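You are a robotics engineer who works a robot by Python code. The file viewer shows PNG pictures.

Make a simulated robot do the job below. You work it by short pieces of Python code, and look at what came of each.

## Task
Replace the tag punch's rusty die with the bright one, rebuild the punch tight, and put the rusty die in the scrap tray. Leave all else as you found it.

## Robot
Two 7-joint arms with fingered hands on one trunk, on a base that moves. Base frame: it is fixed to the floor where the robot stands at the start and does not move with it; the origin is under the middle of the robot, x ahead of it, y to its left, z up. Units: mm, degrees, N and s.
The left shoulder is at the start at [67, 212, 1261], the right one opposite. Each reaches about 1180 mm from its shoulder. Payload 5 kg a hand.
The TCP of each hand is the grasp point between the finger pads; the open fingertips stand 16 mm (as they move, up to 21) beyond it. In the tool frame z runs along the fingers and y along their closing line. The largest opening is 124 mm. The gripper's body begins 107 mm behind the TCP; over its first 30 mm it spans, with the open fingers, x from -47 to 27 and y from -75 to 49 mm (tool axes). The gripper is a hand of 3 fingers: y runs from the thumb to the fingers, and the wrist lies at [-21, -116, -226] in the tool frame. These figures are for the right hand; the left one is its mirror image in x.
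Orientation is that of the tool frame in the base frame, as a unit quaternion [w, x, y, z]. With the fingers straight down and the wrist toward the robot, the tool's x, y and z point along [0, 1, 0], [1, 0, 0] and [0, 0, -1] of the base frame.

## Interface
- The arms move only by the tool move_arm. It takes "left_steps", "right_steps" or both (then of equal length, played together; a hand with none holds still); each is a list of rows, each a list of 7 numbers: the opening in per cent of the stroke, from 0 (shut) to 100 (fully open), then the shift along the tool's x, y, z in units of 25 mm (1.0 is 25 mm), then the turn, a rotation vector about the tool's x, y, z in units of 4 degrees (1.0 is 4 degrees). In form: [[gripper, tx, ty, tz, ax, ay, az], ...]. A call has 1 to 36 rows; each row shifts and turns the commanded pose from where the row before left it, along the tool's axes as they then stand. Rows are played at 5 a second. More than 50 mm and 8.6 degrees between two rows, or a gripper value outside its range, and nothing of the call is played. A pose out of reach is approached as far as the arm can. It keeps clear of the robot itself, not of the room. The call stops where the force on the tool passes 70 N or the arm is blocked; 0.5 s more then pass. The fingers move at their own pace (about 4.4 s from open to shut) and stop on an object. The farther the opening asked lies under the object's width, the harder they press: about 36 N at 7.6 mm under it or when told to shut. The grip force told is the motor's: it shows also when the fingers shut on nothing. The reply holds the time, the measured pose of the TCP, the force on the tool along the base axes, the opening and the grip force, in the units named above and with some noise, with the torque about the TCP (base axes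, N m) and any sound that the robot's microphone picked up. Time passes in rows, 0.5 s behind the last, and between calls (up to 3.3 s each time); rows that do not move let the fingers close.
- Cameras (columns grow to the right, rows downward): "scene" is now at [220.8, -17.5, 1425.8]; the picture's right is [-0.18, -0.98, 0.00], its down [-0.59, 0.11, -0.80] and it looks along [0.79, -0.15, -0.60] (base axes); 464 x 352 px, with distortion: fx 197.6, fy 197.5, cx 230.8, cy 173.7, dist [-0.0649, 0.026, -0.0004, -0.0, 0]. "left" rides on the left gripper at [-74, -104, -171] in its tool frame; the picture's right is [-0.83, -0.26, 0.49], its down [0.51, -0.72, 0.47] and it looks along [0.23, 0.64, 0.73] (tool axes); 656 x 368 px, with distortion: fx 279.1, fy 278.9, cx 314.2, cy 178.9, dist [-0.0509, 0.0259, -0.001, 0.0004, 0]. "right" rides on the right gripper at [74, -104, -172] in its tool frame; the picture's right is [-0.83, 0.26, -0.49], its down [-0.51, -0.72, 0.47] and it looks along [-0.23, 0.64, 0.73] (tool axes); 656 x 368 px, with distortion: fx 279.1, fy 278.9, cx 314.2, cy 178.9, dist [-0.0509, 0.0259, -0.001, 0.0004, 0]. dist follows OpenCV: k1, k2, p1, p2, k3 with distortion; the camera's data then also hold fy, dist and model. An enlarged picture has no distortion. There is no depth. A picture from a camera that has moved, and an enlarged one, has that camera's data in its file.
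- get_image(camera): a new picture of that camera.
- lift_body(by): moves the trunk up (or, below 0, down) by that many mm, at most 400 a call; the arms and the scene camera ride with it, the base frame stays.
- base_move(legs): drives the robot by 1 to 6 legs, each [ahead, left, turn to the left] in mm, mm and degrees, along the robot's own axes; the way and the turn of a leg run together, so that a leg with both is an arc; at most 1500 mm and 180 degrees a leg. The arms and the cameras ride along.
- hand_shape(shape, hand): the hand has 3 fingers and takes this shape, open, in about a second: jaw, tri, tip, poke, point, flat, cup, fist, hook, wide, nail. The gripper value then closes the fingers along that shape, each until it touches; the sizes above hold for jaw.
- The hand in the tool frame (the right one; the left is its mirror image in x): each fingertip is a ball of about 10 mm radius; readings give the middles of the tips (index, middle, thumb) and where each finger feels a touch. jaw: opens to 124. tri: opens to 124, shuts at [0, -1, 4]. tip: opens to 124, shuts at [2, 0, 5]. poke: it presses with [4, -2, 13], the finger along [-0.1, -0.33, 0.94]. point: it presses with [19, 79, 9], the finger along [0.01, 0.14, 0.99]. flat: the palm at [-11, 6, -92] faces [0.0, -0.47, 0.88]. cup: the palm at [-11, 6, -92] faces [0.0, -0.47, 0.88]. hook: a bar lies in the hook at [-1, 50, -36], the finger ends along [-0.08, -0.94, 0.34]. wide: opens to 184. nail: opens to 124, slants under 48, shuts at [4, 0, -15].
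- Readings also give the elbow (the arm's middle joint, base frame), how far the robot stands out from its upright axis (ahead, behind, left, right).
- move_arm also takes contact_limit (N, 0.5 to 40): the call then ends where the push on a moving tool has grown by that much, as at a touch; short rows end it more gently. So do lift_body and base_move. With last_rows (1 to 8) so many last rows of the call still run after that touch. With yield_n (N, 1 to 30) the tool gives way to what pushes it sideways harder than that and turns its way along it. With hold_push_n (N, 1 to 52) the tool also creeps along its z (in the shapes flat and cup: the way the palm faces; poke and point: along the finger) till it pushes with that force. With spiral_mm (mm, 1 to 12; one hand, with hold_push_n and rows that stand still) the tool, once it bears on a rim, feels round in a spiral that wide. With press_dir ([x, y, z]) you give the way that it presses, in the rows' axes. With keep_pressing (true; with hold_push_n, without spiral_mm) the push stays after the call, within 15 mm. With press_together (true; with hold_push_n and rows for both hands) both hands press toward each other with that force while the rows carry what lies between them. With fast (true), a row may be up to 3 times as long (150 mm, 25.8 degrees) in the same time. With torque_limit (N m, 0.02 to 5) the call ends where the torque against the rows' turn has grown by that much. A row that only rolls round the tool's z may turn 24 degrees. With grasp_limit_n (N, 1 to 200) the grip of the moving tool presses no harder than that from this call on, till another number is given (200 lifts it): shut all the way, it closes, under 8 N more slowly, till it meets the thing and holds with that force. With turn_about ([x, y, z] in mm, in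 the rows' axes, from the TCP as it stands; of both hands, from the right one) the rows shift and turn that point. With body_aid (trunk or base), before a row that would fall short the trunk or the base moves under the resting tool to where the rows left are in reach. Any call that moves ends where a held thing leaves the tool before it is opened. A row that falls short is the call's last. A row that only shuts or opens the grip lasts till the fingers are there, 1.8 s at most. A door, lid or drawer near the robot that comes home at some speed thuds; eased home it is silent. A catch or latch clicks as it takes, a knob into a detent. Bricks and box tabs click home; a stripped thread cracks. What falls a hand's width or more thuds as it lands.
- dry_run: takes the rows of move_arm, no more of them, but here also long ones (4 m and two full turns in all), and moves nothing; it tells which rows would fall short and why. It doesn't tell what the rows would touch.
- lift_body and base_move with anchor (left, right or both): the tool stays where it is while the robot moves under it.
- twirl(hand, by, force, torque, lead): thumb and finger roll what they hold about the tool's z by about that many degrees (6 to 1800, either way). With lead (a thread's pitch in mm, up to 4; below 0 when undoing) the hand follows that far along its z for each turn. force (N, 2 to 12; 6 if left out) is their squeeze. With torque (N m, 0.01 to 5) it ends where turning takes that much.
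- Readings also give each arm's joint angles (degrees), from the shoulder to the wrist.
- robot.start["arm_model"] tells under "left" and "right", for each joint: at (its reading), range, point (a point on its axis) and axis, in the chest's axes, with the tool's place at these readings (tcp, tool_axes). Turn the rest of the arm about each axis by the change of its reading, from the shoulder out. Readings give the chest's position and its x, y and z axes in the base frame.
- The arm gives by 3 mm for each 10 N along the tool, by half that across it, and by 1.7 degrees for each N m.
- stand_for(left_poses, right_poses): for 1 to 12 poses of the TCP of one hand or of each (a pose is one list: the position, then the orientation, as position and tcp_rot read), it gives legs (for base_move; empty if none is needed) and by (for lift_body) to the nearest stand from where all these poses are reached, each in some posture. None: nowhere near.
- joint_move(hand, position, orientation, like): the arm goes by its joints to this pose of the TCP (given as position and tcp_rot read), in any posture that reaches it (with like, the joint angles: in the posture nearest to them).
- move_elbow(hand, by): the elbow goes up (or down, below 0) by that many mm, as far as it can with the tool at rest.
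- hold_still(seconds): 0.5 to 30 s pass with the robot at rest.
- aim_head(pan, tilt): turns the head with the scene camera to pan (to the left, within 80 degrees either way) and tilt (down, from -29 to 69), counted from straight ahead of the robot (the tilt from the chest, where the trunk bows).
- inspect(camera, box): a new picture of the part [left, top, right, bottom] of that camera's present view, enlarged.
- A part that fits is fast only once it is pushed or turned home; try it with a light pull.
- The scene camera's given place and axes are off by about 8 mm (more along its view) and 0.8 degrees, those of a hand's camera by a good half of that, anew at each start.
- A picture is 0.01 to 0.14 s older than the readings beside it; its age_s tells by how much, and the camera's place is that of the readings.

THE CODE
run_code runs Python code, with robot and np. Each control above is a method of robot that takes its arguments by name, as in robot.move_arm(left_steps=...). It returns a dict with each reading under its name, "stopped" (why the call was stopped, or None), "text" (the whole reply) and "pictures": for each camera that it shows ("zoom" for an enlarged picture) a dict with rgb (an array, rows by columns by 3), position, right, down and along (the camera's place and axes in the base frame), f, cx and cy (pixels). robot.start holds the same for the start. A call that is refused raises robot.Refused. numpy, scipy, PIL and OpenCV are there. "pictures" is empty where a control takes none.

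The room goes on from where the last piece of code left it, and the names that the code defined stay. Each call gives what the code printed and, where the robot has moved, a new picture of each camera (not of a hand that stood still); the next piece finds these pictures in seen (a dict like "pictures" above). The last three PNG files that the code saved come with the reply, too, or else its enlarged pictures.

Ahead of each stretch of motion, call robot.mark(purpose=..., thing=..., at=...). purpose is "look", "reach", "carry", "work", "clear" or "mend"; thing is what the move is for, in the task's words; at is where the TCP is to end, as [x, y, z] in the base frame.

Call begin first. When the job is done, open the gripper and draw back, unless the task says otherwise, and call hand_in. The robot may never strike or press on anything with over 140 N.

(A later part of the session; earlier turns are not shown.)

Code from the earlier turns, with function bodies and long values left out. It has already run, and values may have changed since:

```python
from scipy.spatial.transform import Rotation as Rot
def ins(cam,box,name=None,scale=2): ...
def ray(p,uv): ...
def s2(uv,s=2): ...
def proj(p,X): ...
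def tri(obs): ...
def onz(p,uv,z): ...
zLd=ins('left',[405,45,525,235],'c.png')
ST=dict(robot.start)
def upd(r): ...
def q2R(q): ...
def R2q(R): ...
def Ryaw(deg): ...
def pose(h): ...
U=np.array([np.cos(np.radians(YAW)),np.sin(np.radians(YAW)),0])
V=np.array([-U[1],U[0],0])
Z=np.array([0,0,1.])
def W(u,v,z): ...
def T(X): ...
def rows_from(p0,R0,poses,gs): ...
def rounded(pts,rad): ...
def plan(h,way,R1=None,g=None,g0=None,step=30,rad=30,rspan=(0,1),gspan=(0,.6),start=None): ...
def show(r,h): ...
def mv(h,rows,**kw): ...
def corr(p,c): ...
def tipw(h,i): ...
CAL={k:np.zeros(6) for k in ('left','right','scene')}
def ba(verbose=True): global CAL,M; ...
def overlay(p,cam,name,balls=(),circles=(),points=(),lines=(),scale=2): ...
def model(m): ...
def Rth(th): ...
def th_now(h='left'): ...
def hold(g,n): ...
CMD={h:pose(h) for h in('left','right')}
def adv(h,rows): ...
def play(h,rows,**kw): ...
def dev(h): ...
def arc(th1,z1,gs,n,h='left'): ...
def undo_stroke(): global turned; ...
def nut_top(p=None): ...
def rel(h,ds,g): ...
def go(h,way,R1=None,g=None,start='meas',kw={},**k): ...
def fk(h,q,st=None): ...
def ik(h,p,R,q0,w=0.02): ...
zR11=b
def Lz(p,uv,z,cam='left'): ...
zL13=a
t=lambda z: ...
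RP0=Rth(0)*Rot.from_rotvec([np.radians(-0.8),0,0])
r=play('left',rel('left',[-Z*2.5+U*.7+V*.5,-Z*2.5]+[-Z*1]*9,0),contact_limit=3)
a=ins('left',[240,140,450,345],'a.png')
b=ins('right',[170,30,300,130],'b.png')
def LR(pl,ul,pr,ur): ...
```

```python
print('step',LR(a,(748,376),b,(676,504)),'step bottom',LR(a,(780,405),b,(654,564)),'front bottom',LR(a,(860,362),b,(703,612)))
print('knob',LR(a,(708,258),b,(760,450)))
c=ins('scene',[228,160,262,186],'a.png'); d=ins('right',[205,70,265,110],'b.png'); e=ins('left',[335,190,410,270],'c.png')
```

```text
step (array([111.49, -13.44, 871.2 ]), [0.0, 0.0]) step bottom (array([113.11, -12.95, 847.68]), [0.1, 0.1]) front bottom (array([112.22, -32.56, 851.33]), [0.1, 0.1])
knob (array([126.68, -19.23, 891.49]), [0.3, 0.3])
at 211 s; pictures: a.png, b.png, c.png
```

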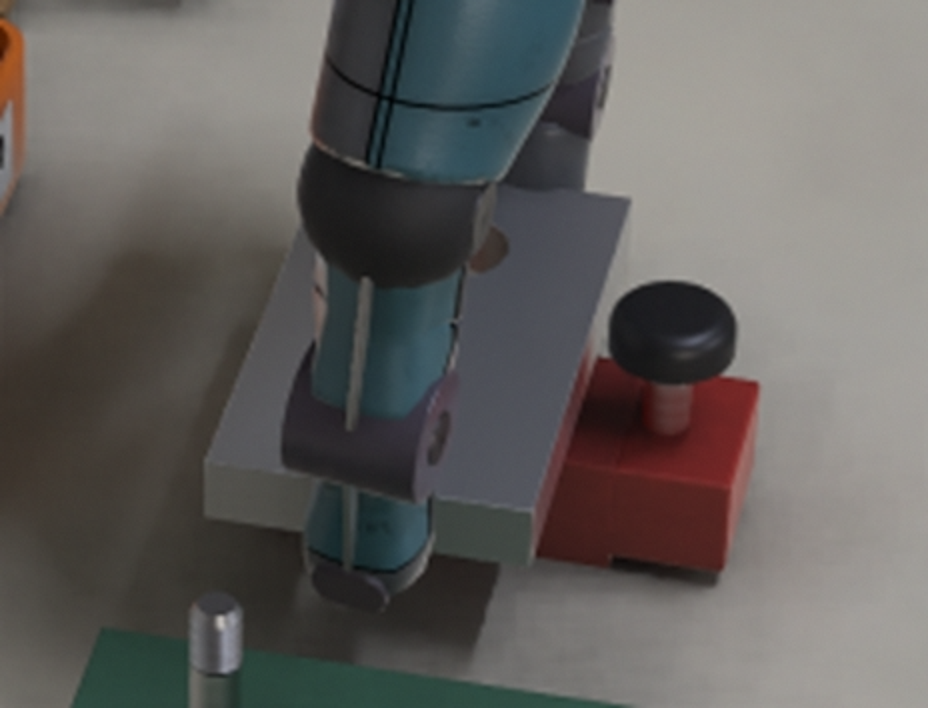

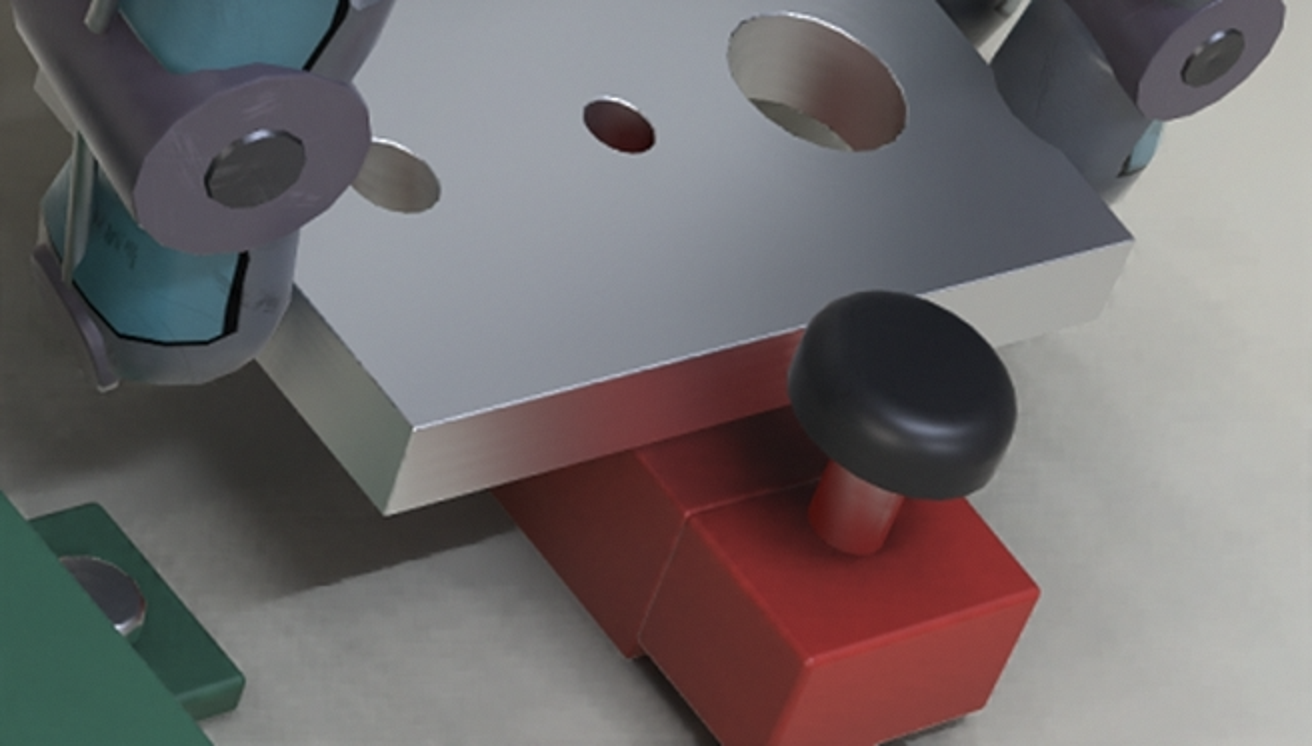

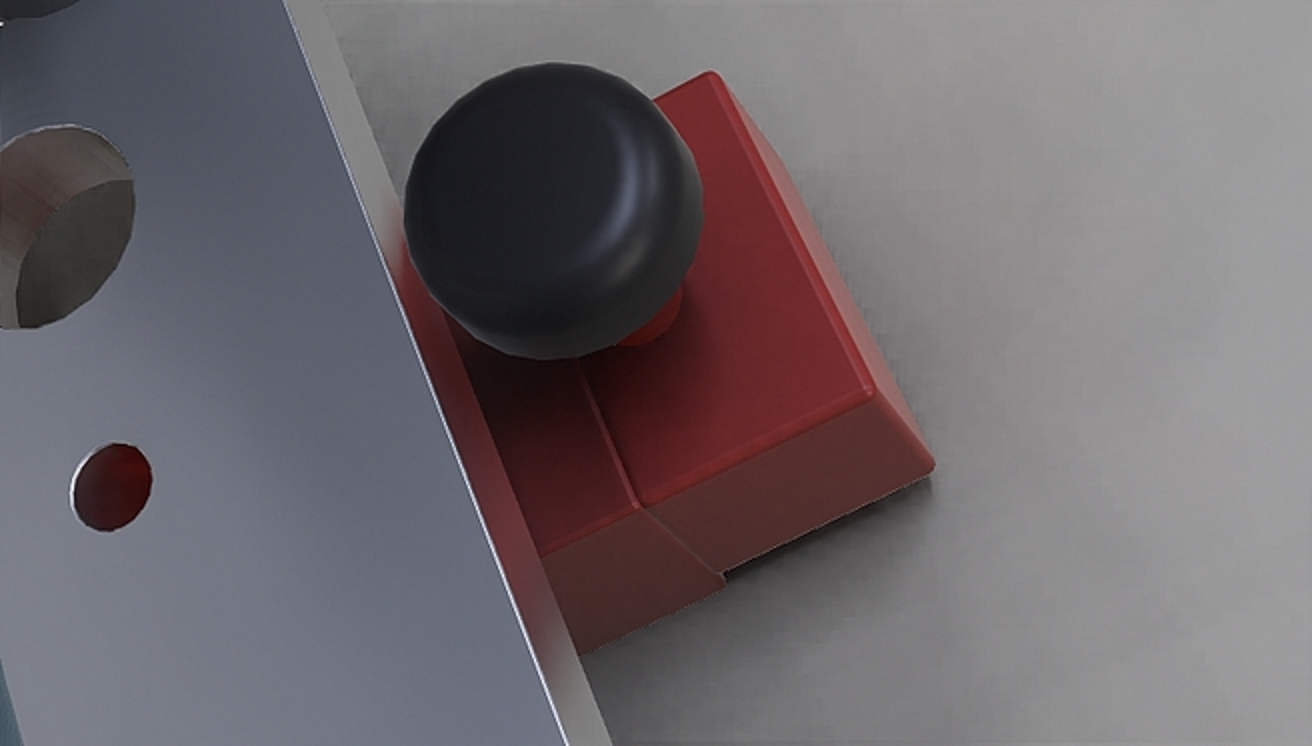

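```python
PLATE_SET=pose('left'); zLp3=a
robot.mark(purpose='clear',thing='die plate of the tag punch',at=list(W(127,22,925)))
r=play('left',hold(83,1)); show(r,'left')
zLp4=ins('left',[240,140,450,345],'c.png')
robot.mark(purpose='reach',thing='rusty die',at=list(W(3,-22,889)))
r=go('left',[W(127.5,22.6,935),W(3,-22,928)],Rth(0),g=83,step=20,rad=25)
r=upd(robot.hand_shape(shape='tri',hand='left')); show(r,'left')
r=go('left',[W(3,-22,900)],Rth(0),g=24,step=2.8)
a=ins('left',[260,170,420,320],'a.png'); b=ins('right',[140,70,230,140],'b.png')
```

```text
stopped: None | t 211.9
 pos [ 938.3 -218.4  886.6] uvz [127.68  22.68 886.6 ] rot [-0.83 -0.4   0.07] F(uvz) [ 0.05  0.13 -0.3 ] M [0.0, 0.03, -0.01] open 105.1 grip 0.0
 tips [[-9.6, 61.3, 4.7], [15.1, 61.5, 5.2], [-0.2, -60.5, 3.9]] joints [104.8, -0.9, -91.1, 49.3, 62.4, -49.1, 34.5]
   left_mean force : [-0.02, 0.05, 0.32]
   right_mean force : [0.1, 0.11, 0.04]
   left joints allow a turn about the tool's z of : [40.0, -60.0]
stopped: None | t 215.0
 pos [ 806.4 -206.3  928. ] uvz [  3.02 -22.09 928.  ] rot [-0.18  0.29  0.  ] F(uvz) [-0.33 -0.48  0.5 ] M [-0.01, 0.02, -0.03] open 106.2 grip 0.1
 tips [[-9.6, 61.3, 4.7], [15.1, 61.5, 5.2], [0.2, -62.6, 4.4]] joints [108.6, 10.9, -93.5, 82.3, 53.4, -61.0, 56.3]
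   left joints allow a turn about the tool's z of : [110.0, -120.0]
stopped: None | t 215.9
 pos [ 806.4 -206.1  927.5] uvz [  2.94 -21.91 927.5 ] rot [-0.18  0.29  0.  ] F(uvz) [ 0.27  0.13 -1.  ] M [0.08, 0.0, 0.03] open 122.8 grip 0.1
 tips [[-11.8, 71.1, 3.7], [11.9, 71.7, 4.8], [-0.2, -72.4, 1.9]] joints [108.6, 10.9, -93.5, 82.2, 53.4, -61.0, 56.3]
stopped: None | t 220.9
 pos [ 807.  -205.6  900.7] uvz [  3.27 -21.21 900.7 ] rot [ 0.18 -0.29 -0.09] F(uvz) [-0.57  0.51  0.3 ] M [-0.02, -0.01, 0.02] open 28.7 grip 0.0
 tips [[-12.1, 25.3, 5.6], [11.9, 24.4, 5.3], [0.7, -25.8, 4.0]] joints [106.4, 10.9, -93.7, 81.3, 52.1, -59.5, 56.2]
   left joints allow a turn about the tool's z of : [110.0, -120.0]
at 221 s; pictures: scene, left, c.png, a.png, b.png
```

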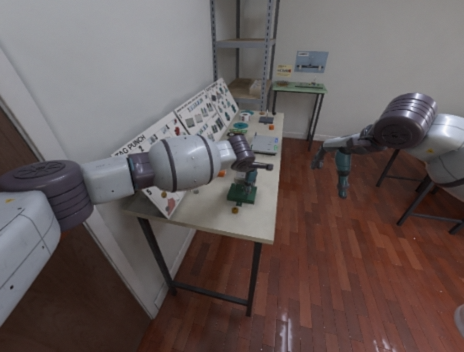

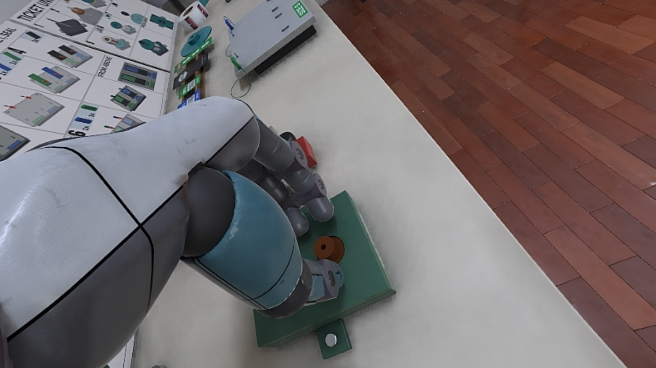

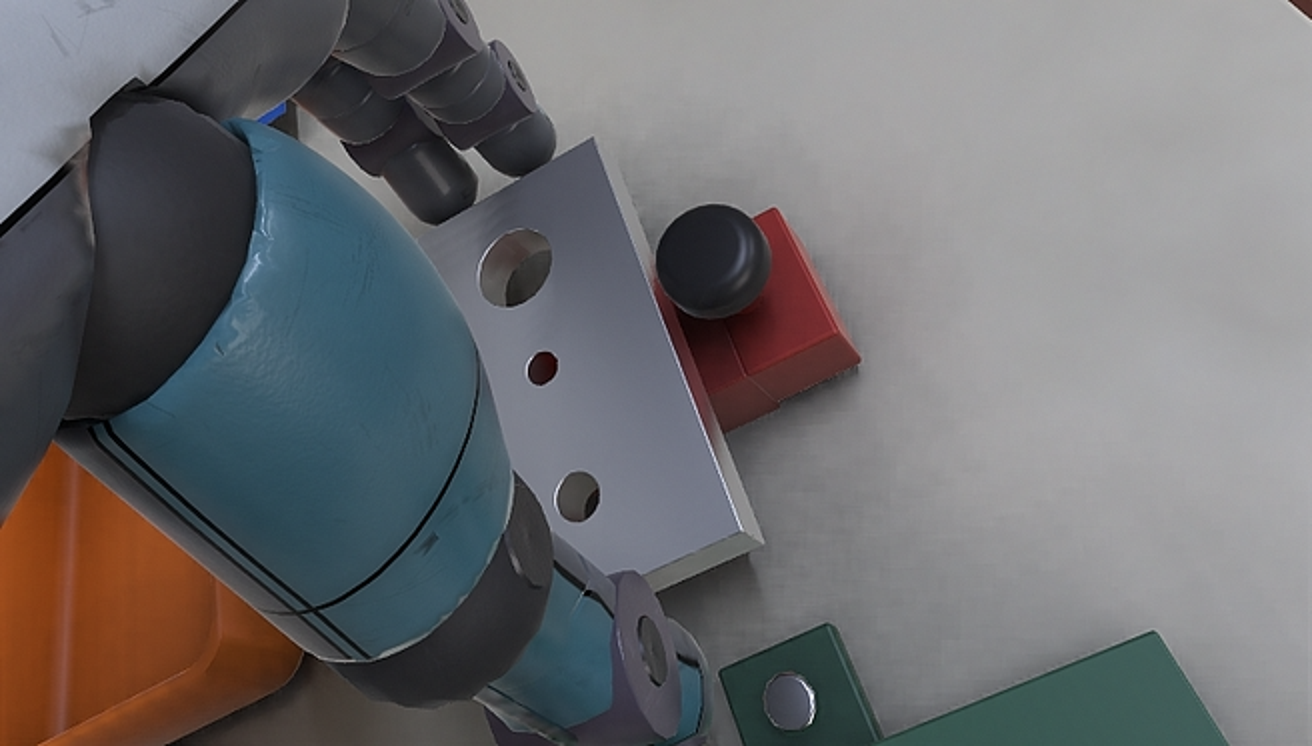

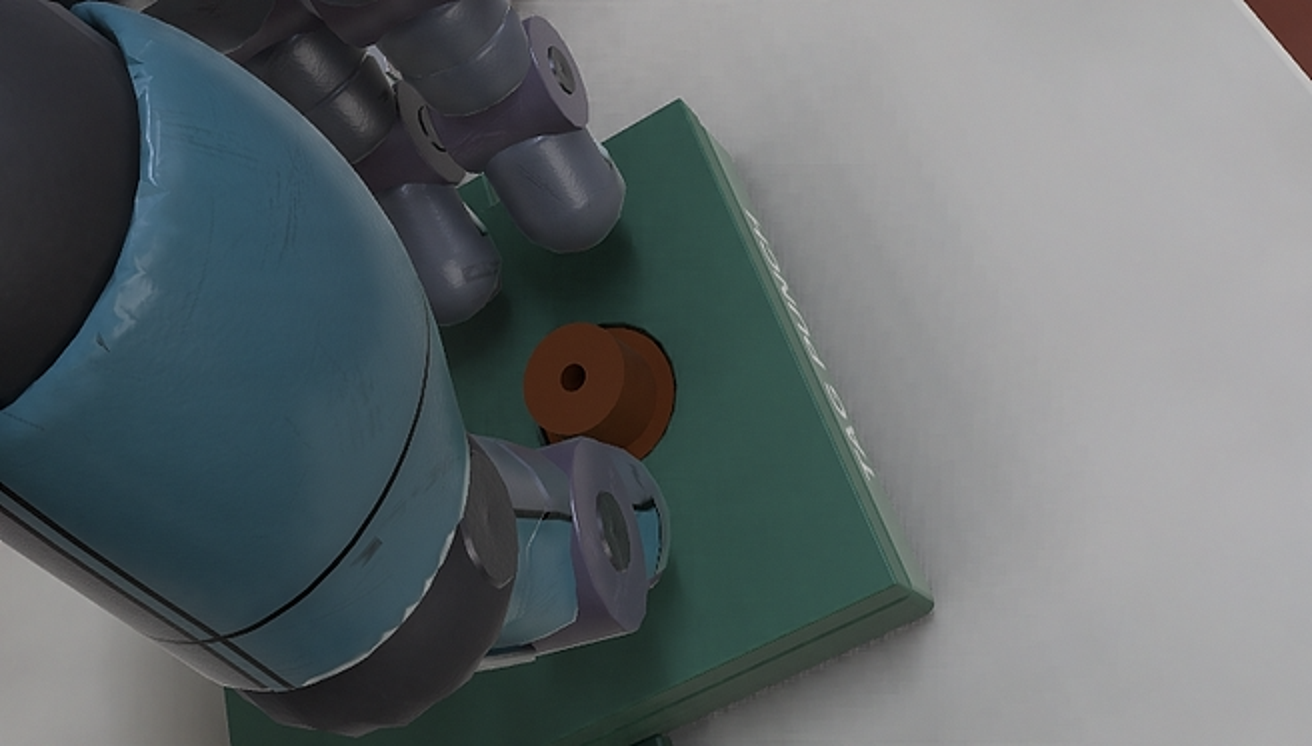

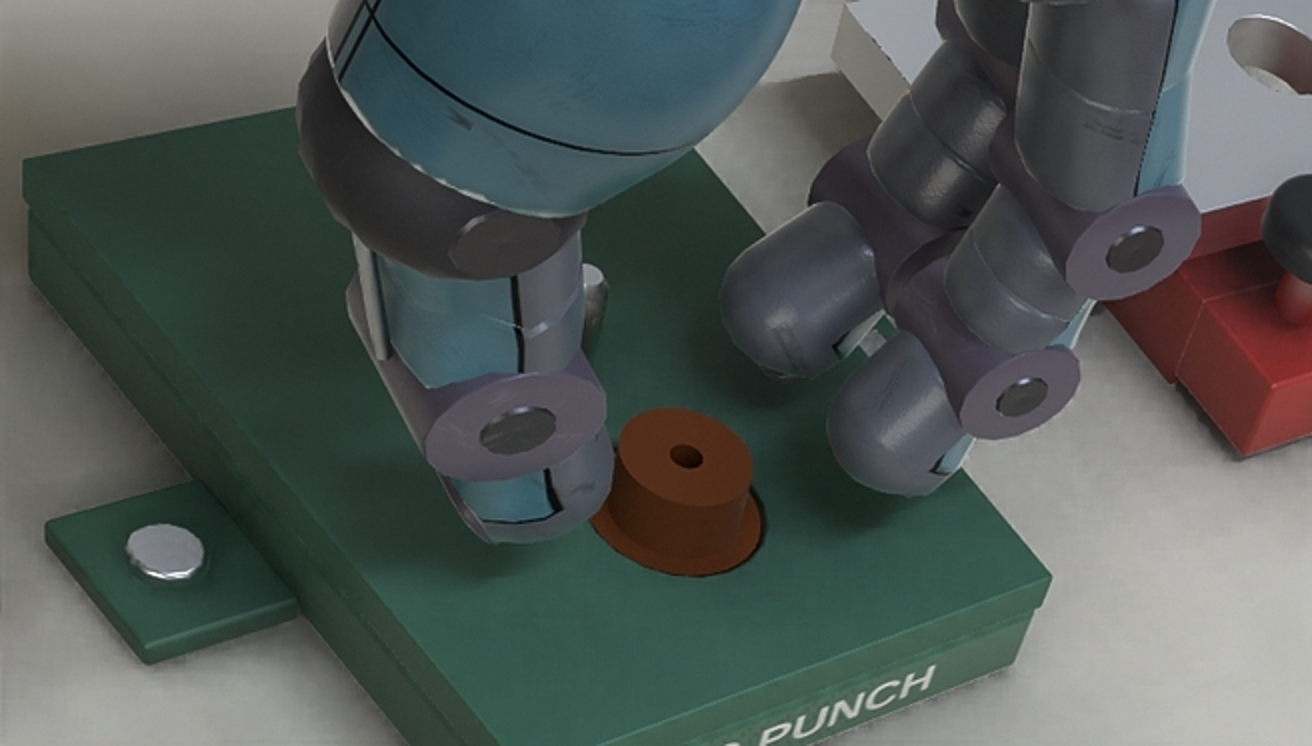

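```python
zL15=a; zR15=b
ZB=873.3; ZP=885.3
dp=Lz(zL15,(573,377),ZP); print('die',dp,'base',Lz(zL15,(680,98),ZB),Lz(zL15,(897,583),ZB), 'elbow',T(ST['left_elbow']))
CMD['left']=pose('left')
RD=Rth(0)*Rot.from_rotvec([np.radians(-1.0),0,0])
t=lambda z:(W(dp[0]-2.3,dp[1],z),RD)
rows=rows_from(*CMD['left'],[t(z) for z in (898.5,895.5,893,891.5,890.5,889.7,888.9,888.1,887.3,886.5)],[24]*10)
r=play('left',rows,contact_limit=2.5); show(r,'left')
a=ins('left',[260,170,420,320],'a.png'); b=ins('right',[140,70,230,140],'b.png')
```

```text
die [  2.16 -20.34 885.3 ] base [ 46.88 -51.76 873.3 ] [-42.12 -51.74 873.3 ] elbow [-442.45  291.97 1183.8 ]
stopped: stopped in row 6 (left hand): the force on the tool changed by as much as was asked; the commanded pose now lies on the row's line, as far along as the tool got | t 222.6
 pos [ 805.1 -203.5  890. ] uvz [  0.66 -20.11 890.  ] rot [-0.98  0.05 -0.09] F(uvz) [-0.65 -0.74  0.1 ] M [0.0, 0.03, -0.04] open 31.3 grip 0.1
 tips [[-12.1, 25.3, 5.6], [11.9, 24.4, 5.3], [-0.8, -26.0, 3.9]] joints [105.5, 11.4, -94.0, 82.4, 49.5, -59.1, 57.7]
   left joints allow a turn about the tool's z of : [110.0, -120.0]
   stopped in row 6 (left hand) : the force on the tool changed by as much as was asked; the commanded pose now lies on the row's line, as far along as the tool got
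at 223 s; pictures: scene, left, a.png, b.png
```

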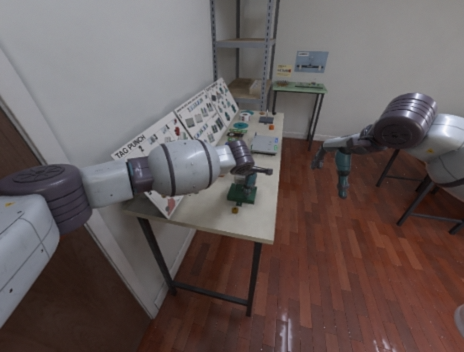

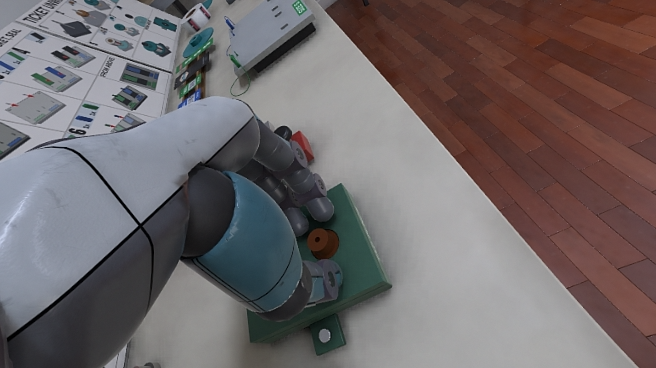

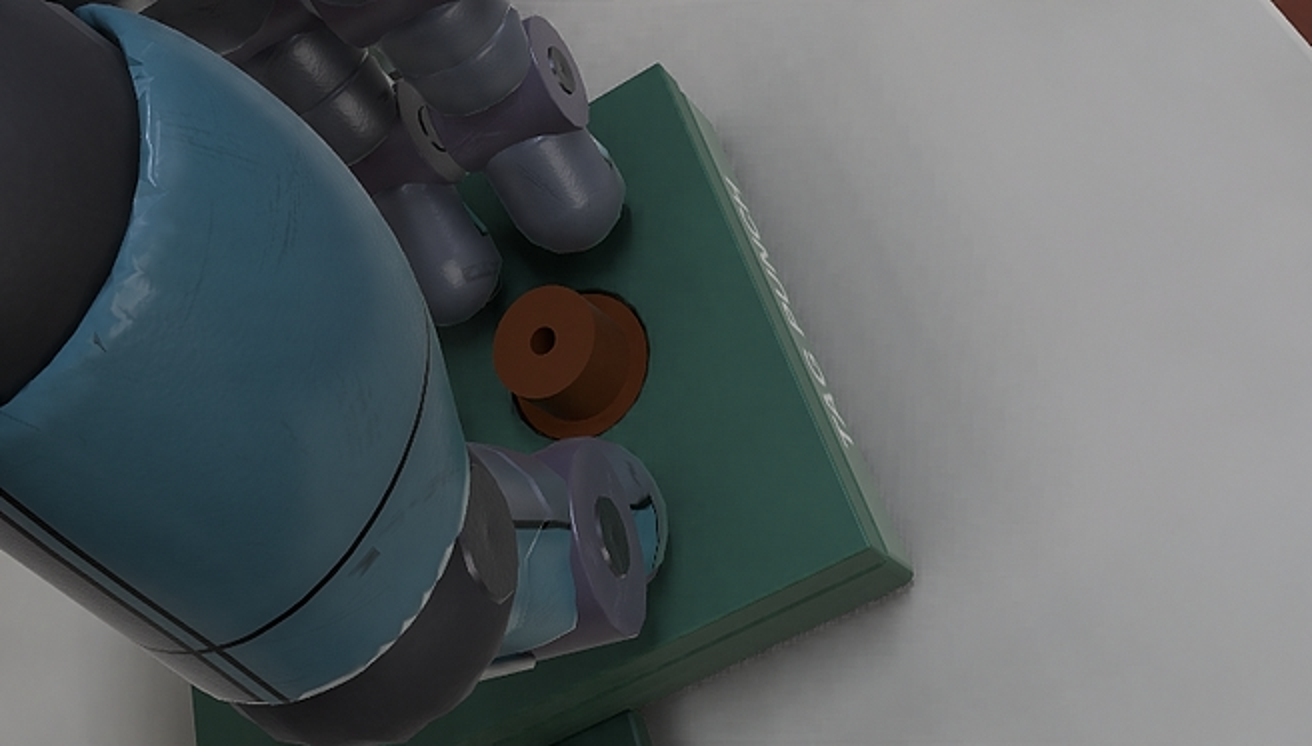

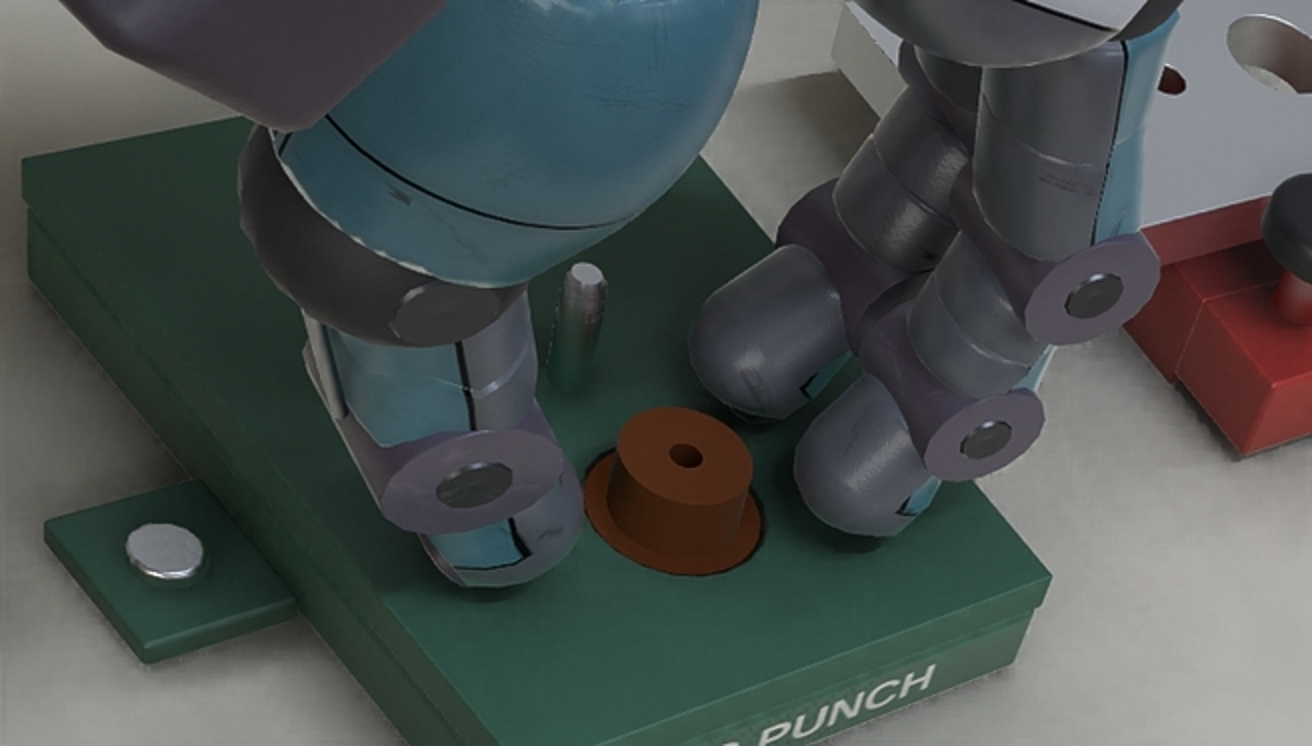

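```python
zLd0=a
r=play('left',[[24,0,0,0.9/25,-0.2,0,0]]+hold(0,4),grasp_limit_n=7); show(r,'left')
a=ins('left',[260,170,420,320],'a.png'); b=ins('right',[140,70,230,140],'b.png')
```

```text
stopped: None | t 224.9
 pos [ 804.  -203.4  891.6] uvz [ -0.38 -20.48 891.6 ] rot [-1.68  0.29 -0.09] F(uvz) [-0.54 -0.25  1.  ] M [0.02, 0.05, -0.01] open 8.7 grip 7.2
 tips [[-12.1, 16.2, 5.2], [11.9, 13.3, 3.8], [0.0, -13.9, 3.6]] joints [105.4, 11.6, -94.1, 83.0, 48.3, -58.9, 58.5]
   left_mean force : [-0.62, -0.16, 2.23]
   left_touch : [[-7.9, 9.9, 5.2], [5.4, 10.3, 4.8], [-0.4, -8.5, 6.8]]
   right_mean force : [0.0, -0.2, -0.21]
   left joints allow a turn about the tool's z of : [110.0, -120.0]
at 225 s; pictures: scene, left, a.png, b.png
```

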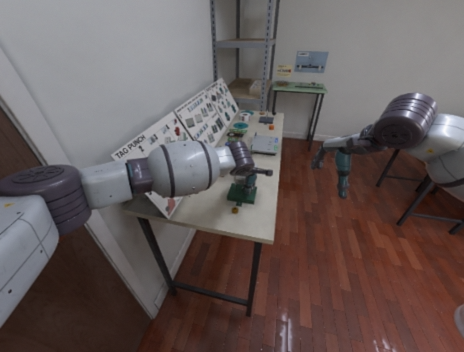

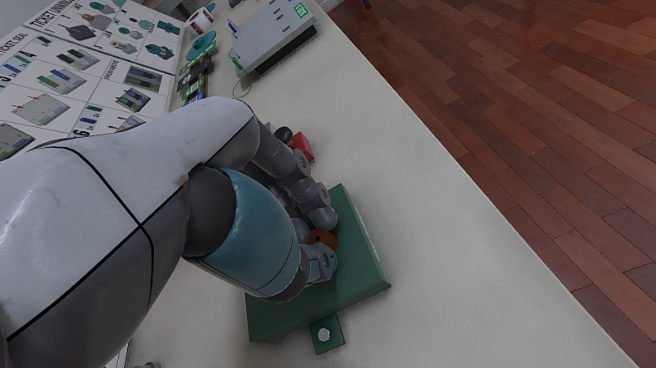

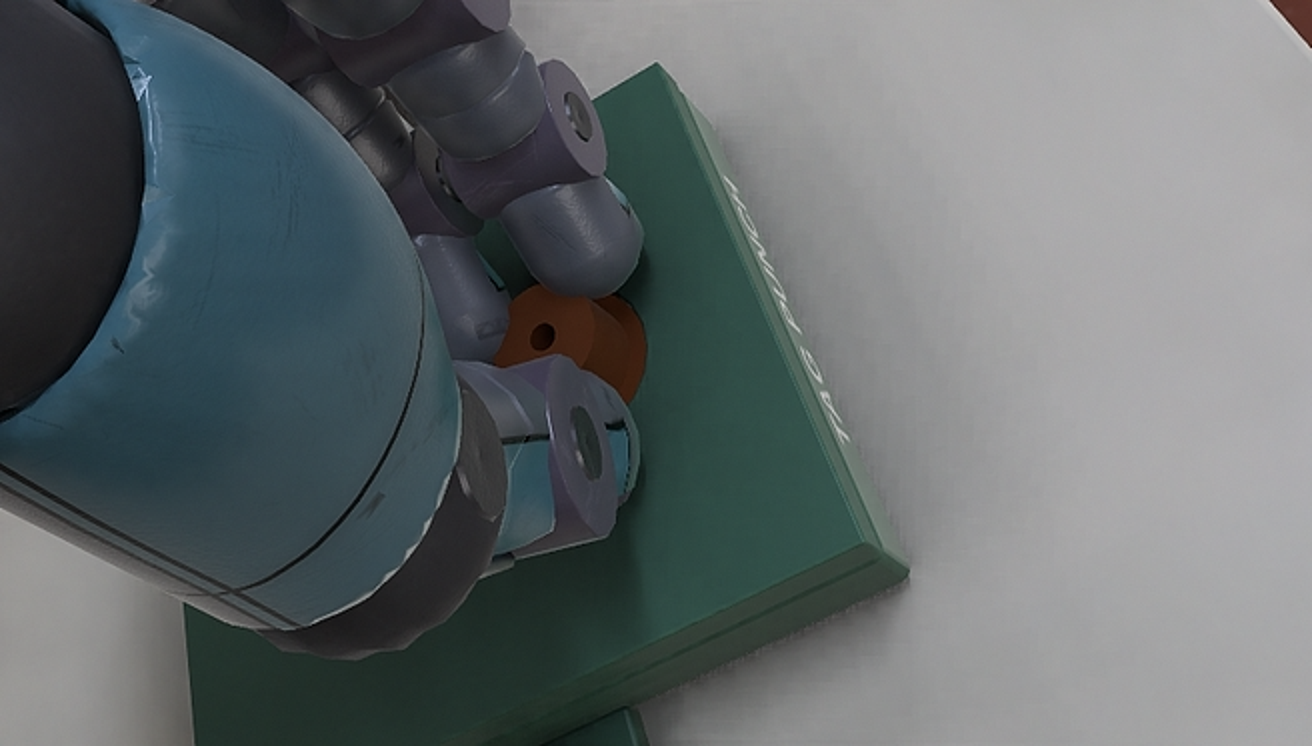

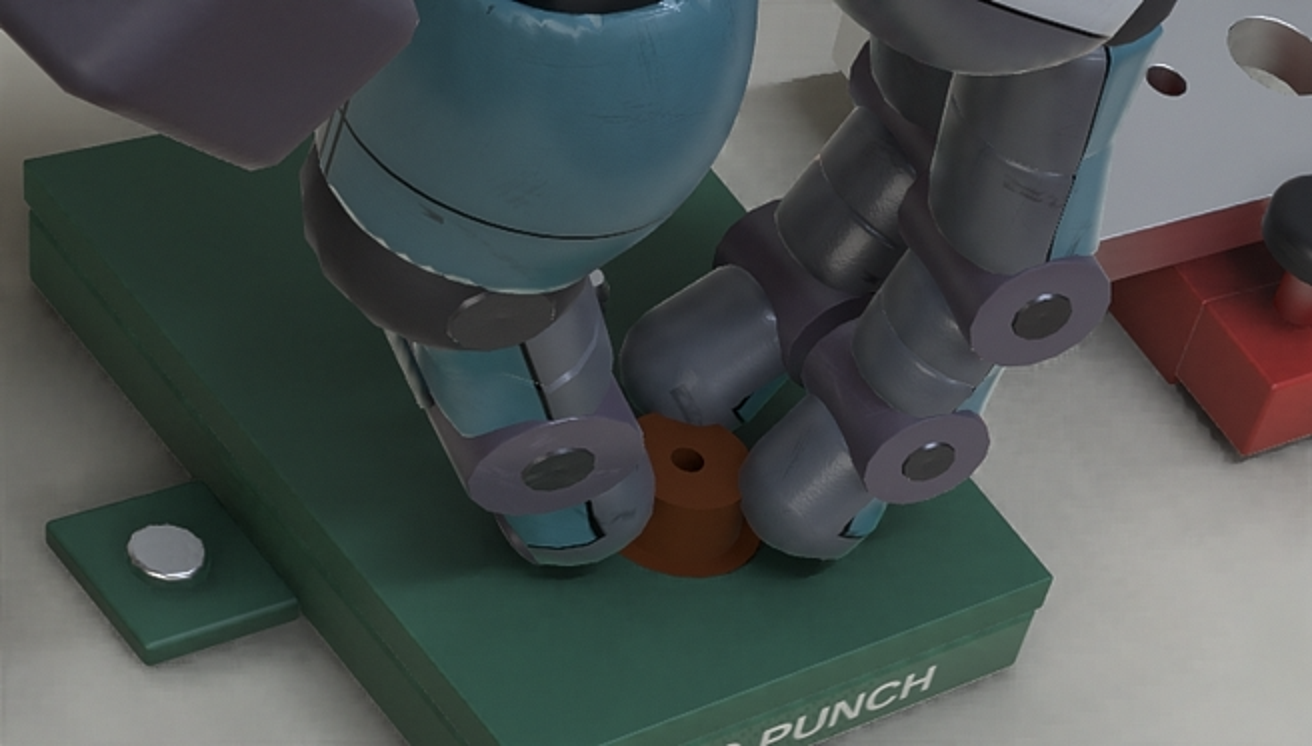

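```python
zLd1=a
robot.mark(purpose='carry',thing='rusty die',at=list(W(155,152,874)))
r=play('left',rel('left',[Z*.8,Z*1.2,Z*1.5,Z*1.5],0),contact_limit=10); show(r,'left')
a=ins('left',[260,170,420,320],'a.png'); b=ins('right',[140,70,230,140],'b.png')
```

```text
stopped: None | t 226.1
 pos [ 804.4 -203.7  895.3] uvz [  0.11 -20.58 895.3 ] rot [-1.68  0.29 -0.09] F(uvz) [ 0.18  0.08 -1.3 ] M [0.01, 0.04, 0.01] open 8.6 grip 6.9
 tips [[-12.1, 16.2, 5.2], [11.8, 14.2, 3.2], [-1.0, -13.0, 4.2]] joints [105.6, 11.6, -93.9, 83.1, 48.6, -59.2, 58.3]
   left_touch : [[-8.0, 9.7, 5.9], [4.4, 9.7, 6.2], [0.7, -5.2, 5.4]]
   left joints allow a turn about the tool's z of : [120.0, -120.0]
at 226 s; pictures: scene, left, a.png, b.png
```

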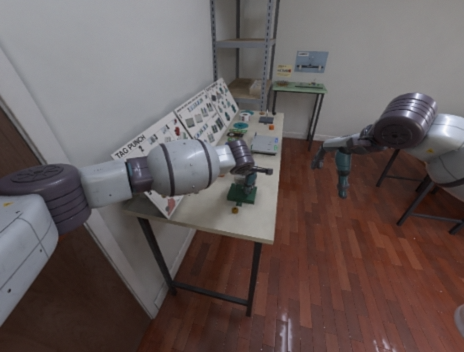

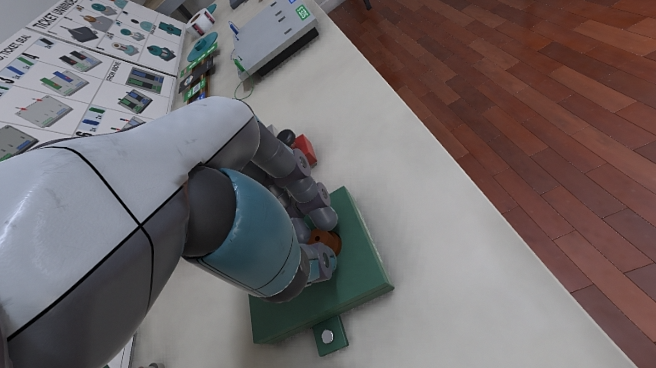

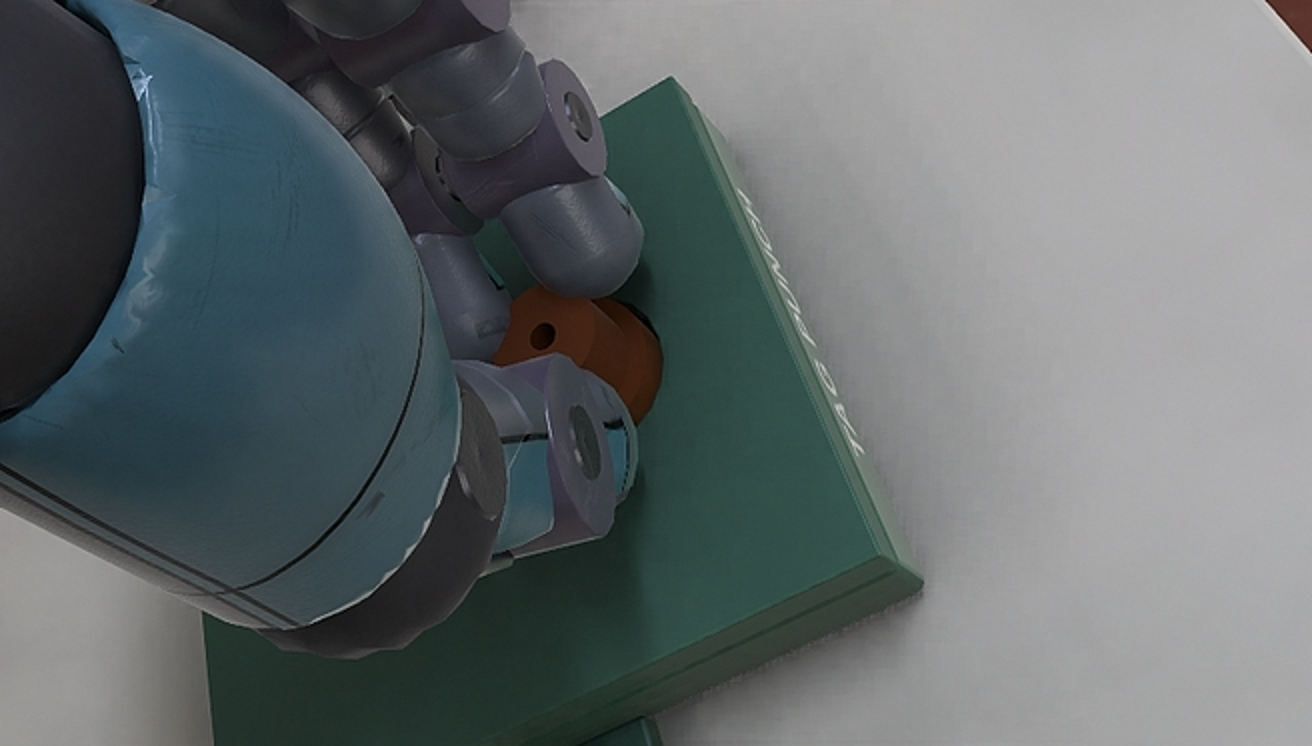

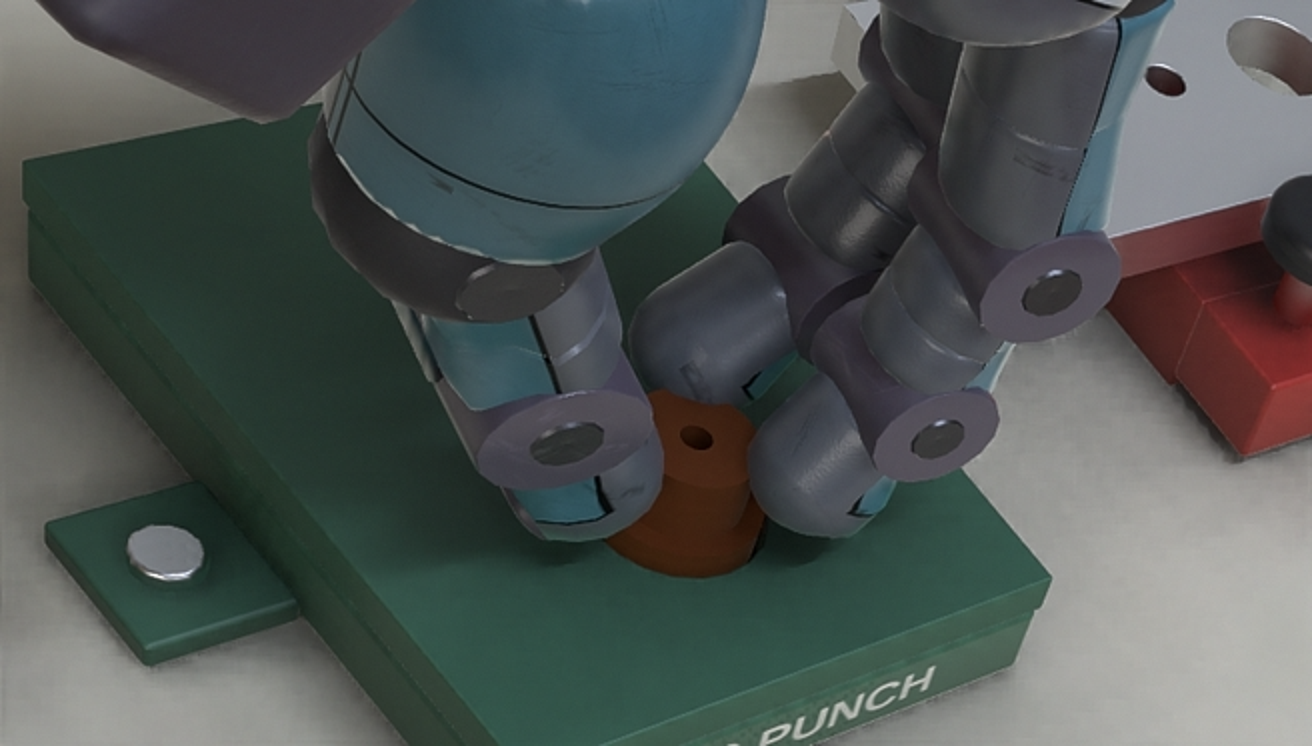

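```python
r=play('left',rel('left',[Z*1.5,Z*2,Z*2.5,Z*3],0),contact_limit=6); show(r,'left')
a=ins('left',[260,170,420,320],'a.png'); b=ins('right',[140,70,230,140],'b.png')
print('tray',[Lz(zLd,uv,879) for uv in [(510,125),(735,58),(790,260),(532,315)]],[Lz(zLd,uv,850) for uv in [(550,358),(785,310)]])
print(robot.dry_run(left_steps=plan('left',[W(5,-21,948),W(154,155,940),W(154,155,878)],RD,g=0,step=15,rad=40))['text'])
```

```text
stopped: None | t 227.3
 pos [ 804.9 -204.3  904.1] uvz [  0.82 -20.91 904.1 ] rot [-1.68  0.29 -0.09] F(uvz) [-0.08  0.18  0.  ] M [0.02, -0.01, -0.03] open 8.6 grip 6.6
 tips [[-12.1, 16.2, 5.2], [11.8, 14.2, 3.2], [-1.0, -13.0, 4.2]] joints [106.1, 11.8, -93.4, 83.4, 49.1, -59.8, 58.0]
   left_touch : [[-7.9, 10.6, 6.4], [5.2, 9.8, 6.0], [-0.1, -4.3, 5.2]]
   left joints allow a turn about the tool's z of : [120.0, -120.0]
tray [array([211.21, 197.75, 879.  ]), array([209.63, 115.37, 879.  ]), array([104.85, 115.77, 879.  ]), array([106.54, 198.09, 879.  ])] [array([106.72, 196.  , 850.  ]), array([106.24, 116.92, 850.  ])]
every row is in reach
left fingertips at the last pose, as now bent (base frame): [[1027.0, -126.0, 874.0], [1036.0, -104.0, 874.0], [1006.0, -103.0, 875.0]]
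at 227 s; pictures: scene, left, a.png, b.png
```

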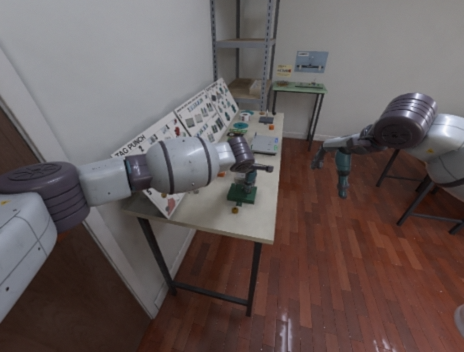

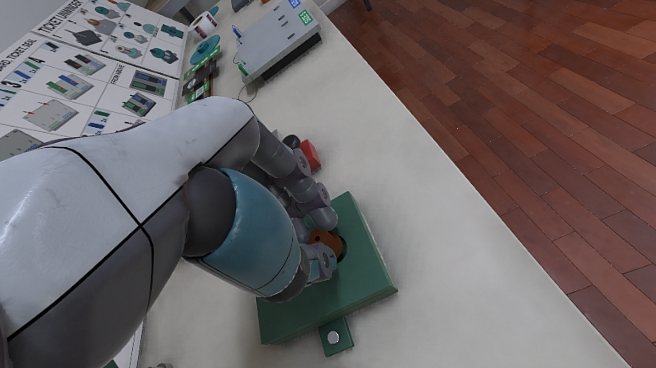

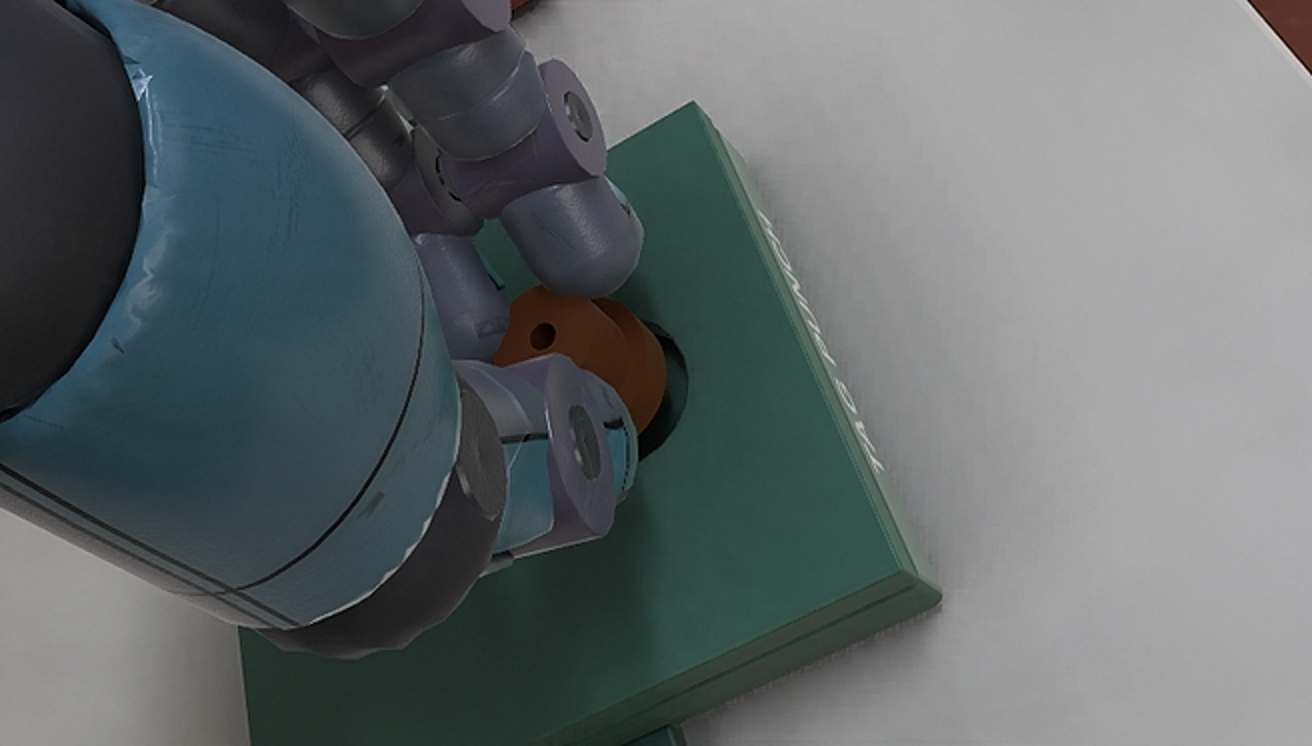

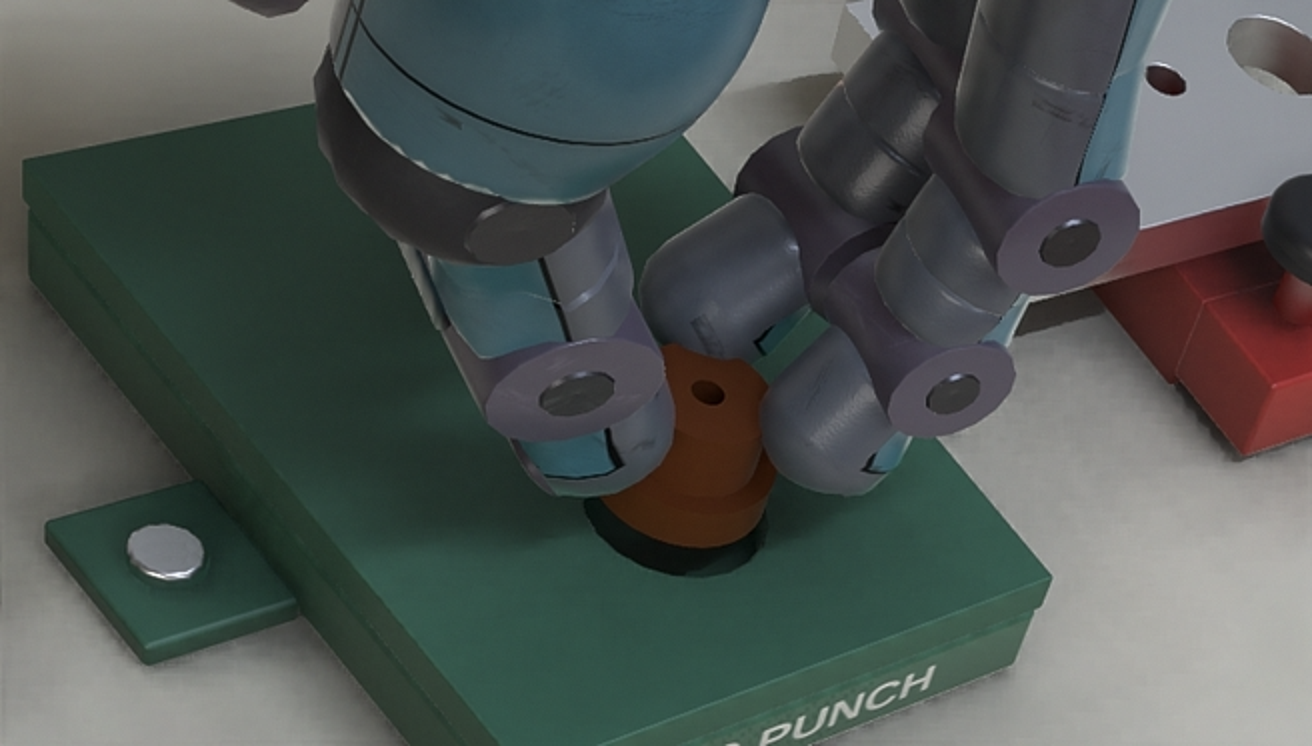

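```python
r=go('left',[W(14,-21,946),W(154,157,940),W(154,157,887)],RD,g=0,step=16,rad=[25,35])
a=ins('left',[230,140,430,340],'a.png'); b=ins('right',[150,0,250,70],'b.png'); zR16=ins('right',[140,70,230,140],'c.png')
```

```text
stopped: None | t 233.7
 pos [1018.4 -106.2  887.5] uvz [152.85 158.22 887.5 ] rot [-1.12 -0.17  0.07] F(uvz) [-0.4  -0.08  0.2 ] M [0.02, 0.04, -0.01] open 7.3 grip 4.3
 tips [[-12.1, 16.2, 5.2], [12.0, 14.0, 5.1], [-1.3, -14.5, 3.4]] joints [104.4, 0.5, -86.2, 34.5, 72.9, -45.6, 12.8]
   left_touch : [[-8.2, 9.7, 6.2], [4.4, 10.1, 6.2], [-2.0, -4.6, 5.2]]
   left joints allow a turn about the tool's z of : [20.0, -50.0]
at 234 s; pictures: scene, left, a.png, b.png, c.png
```

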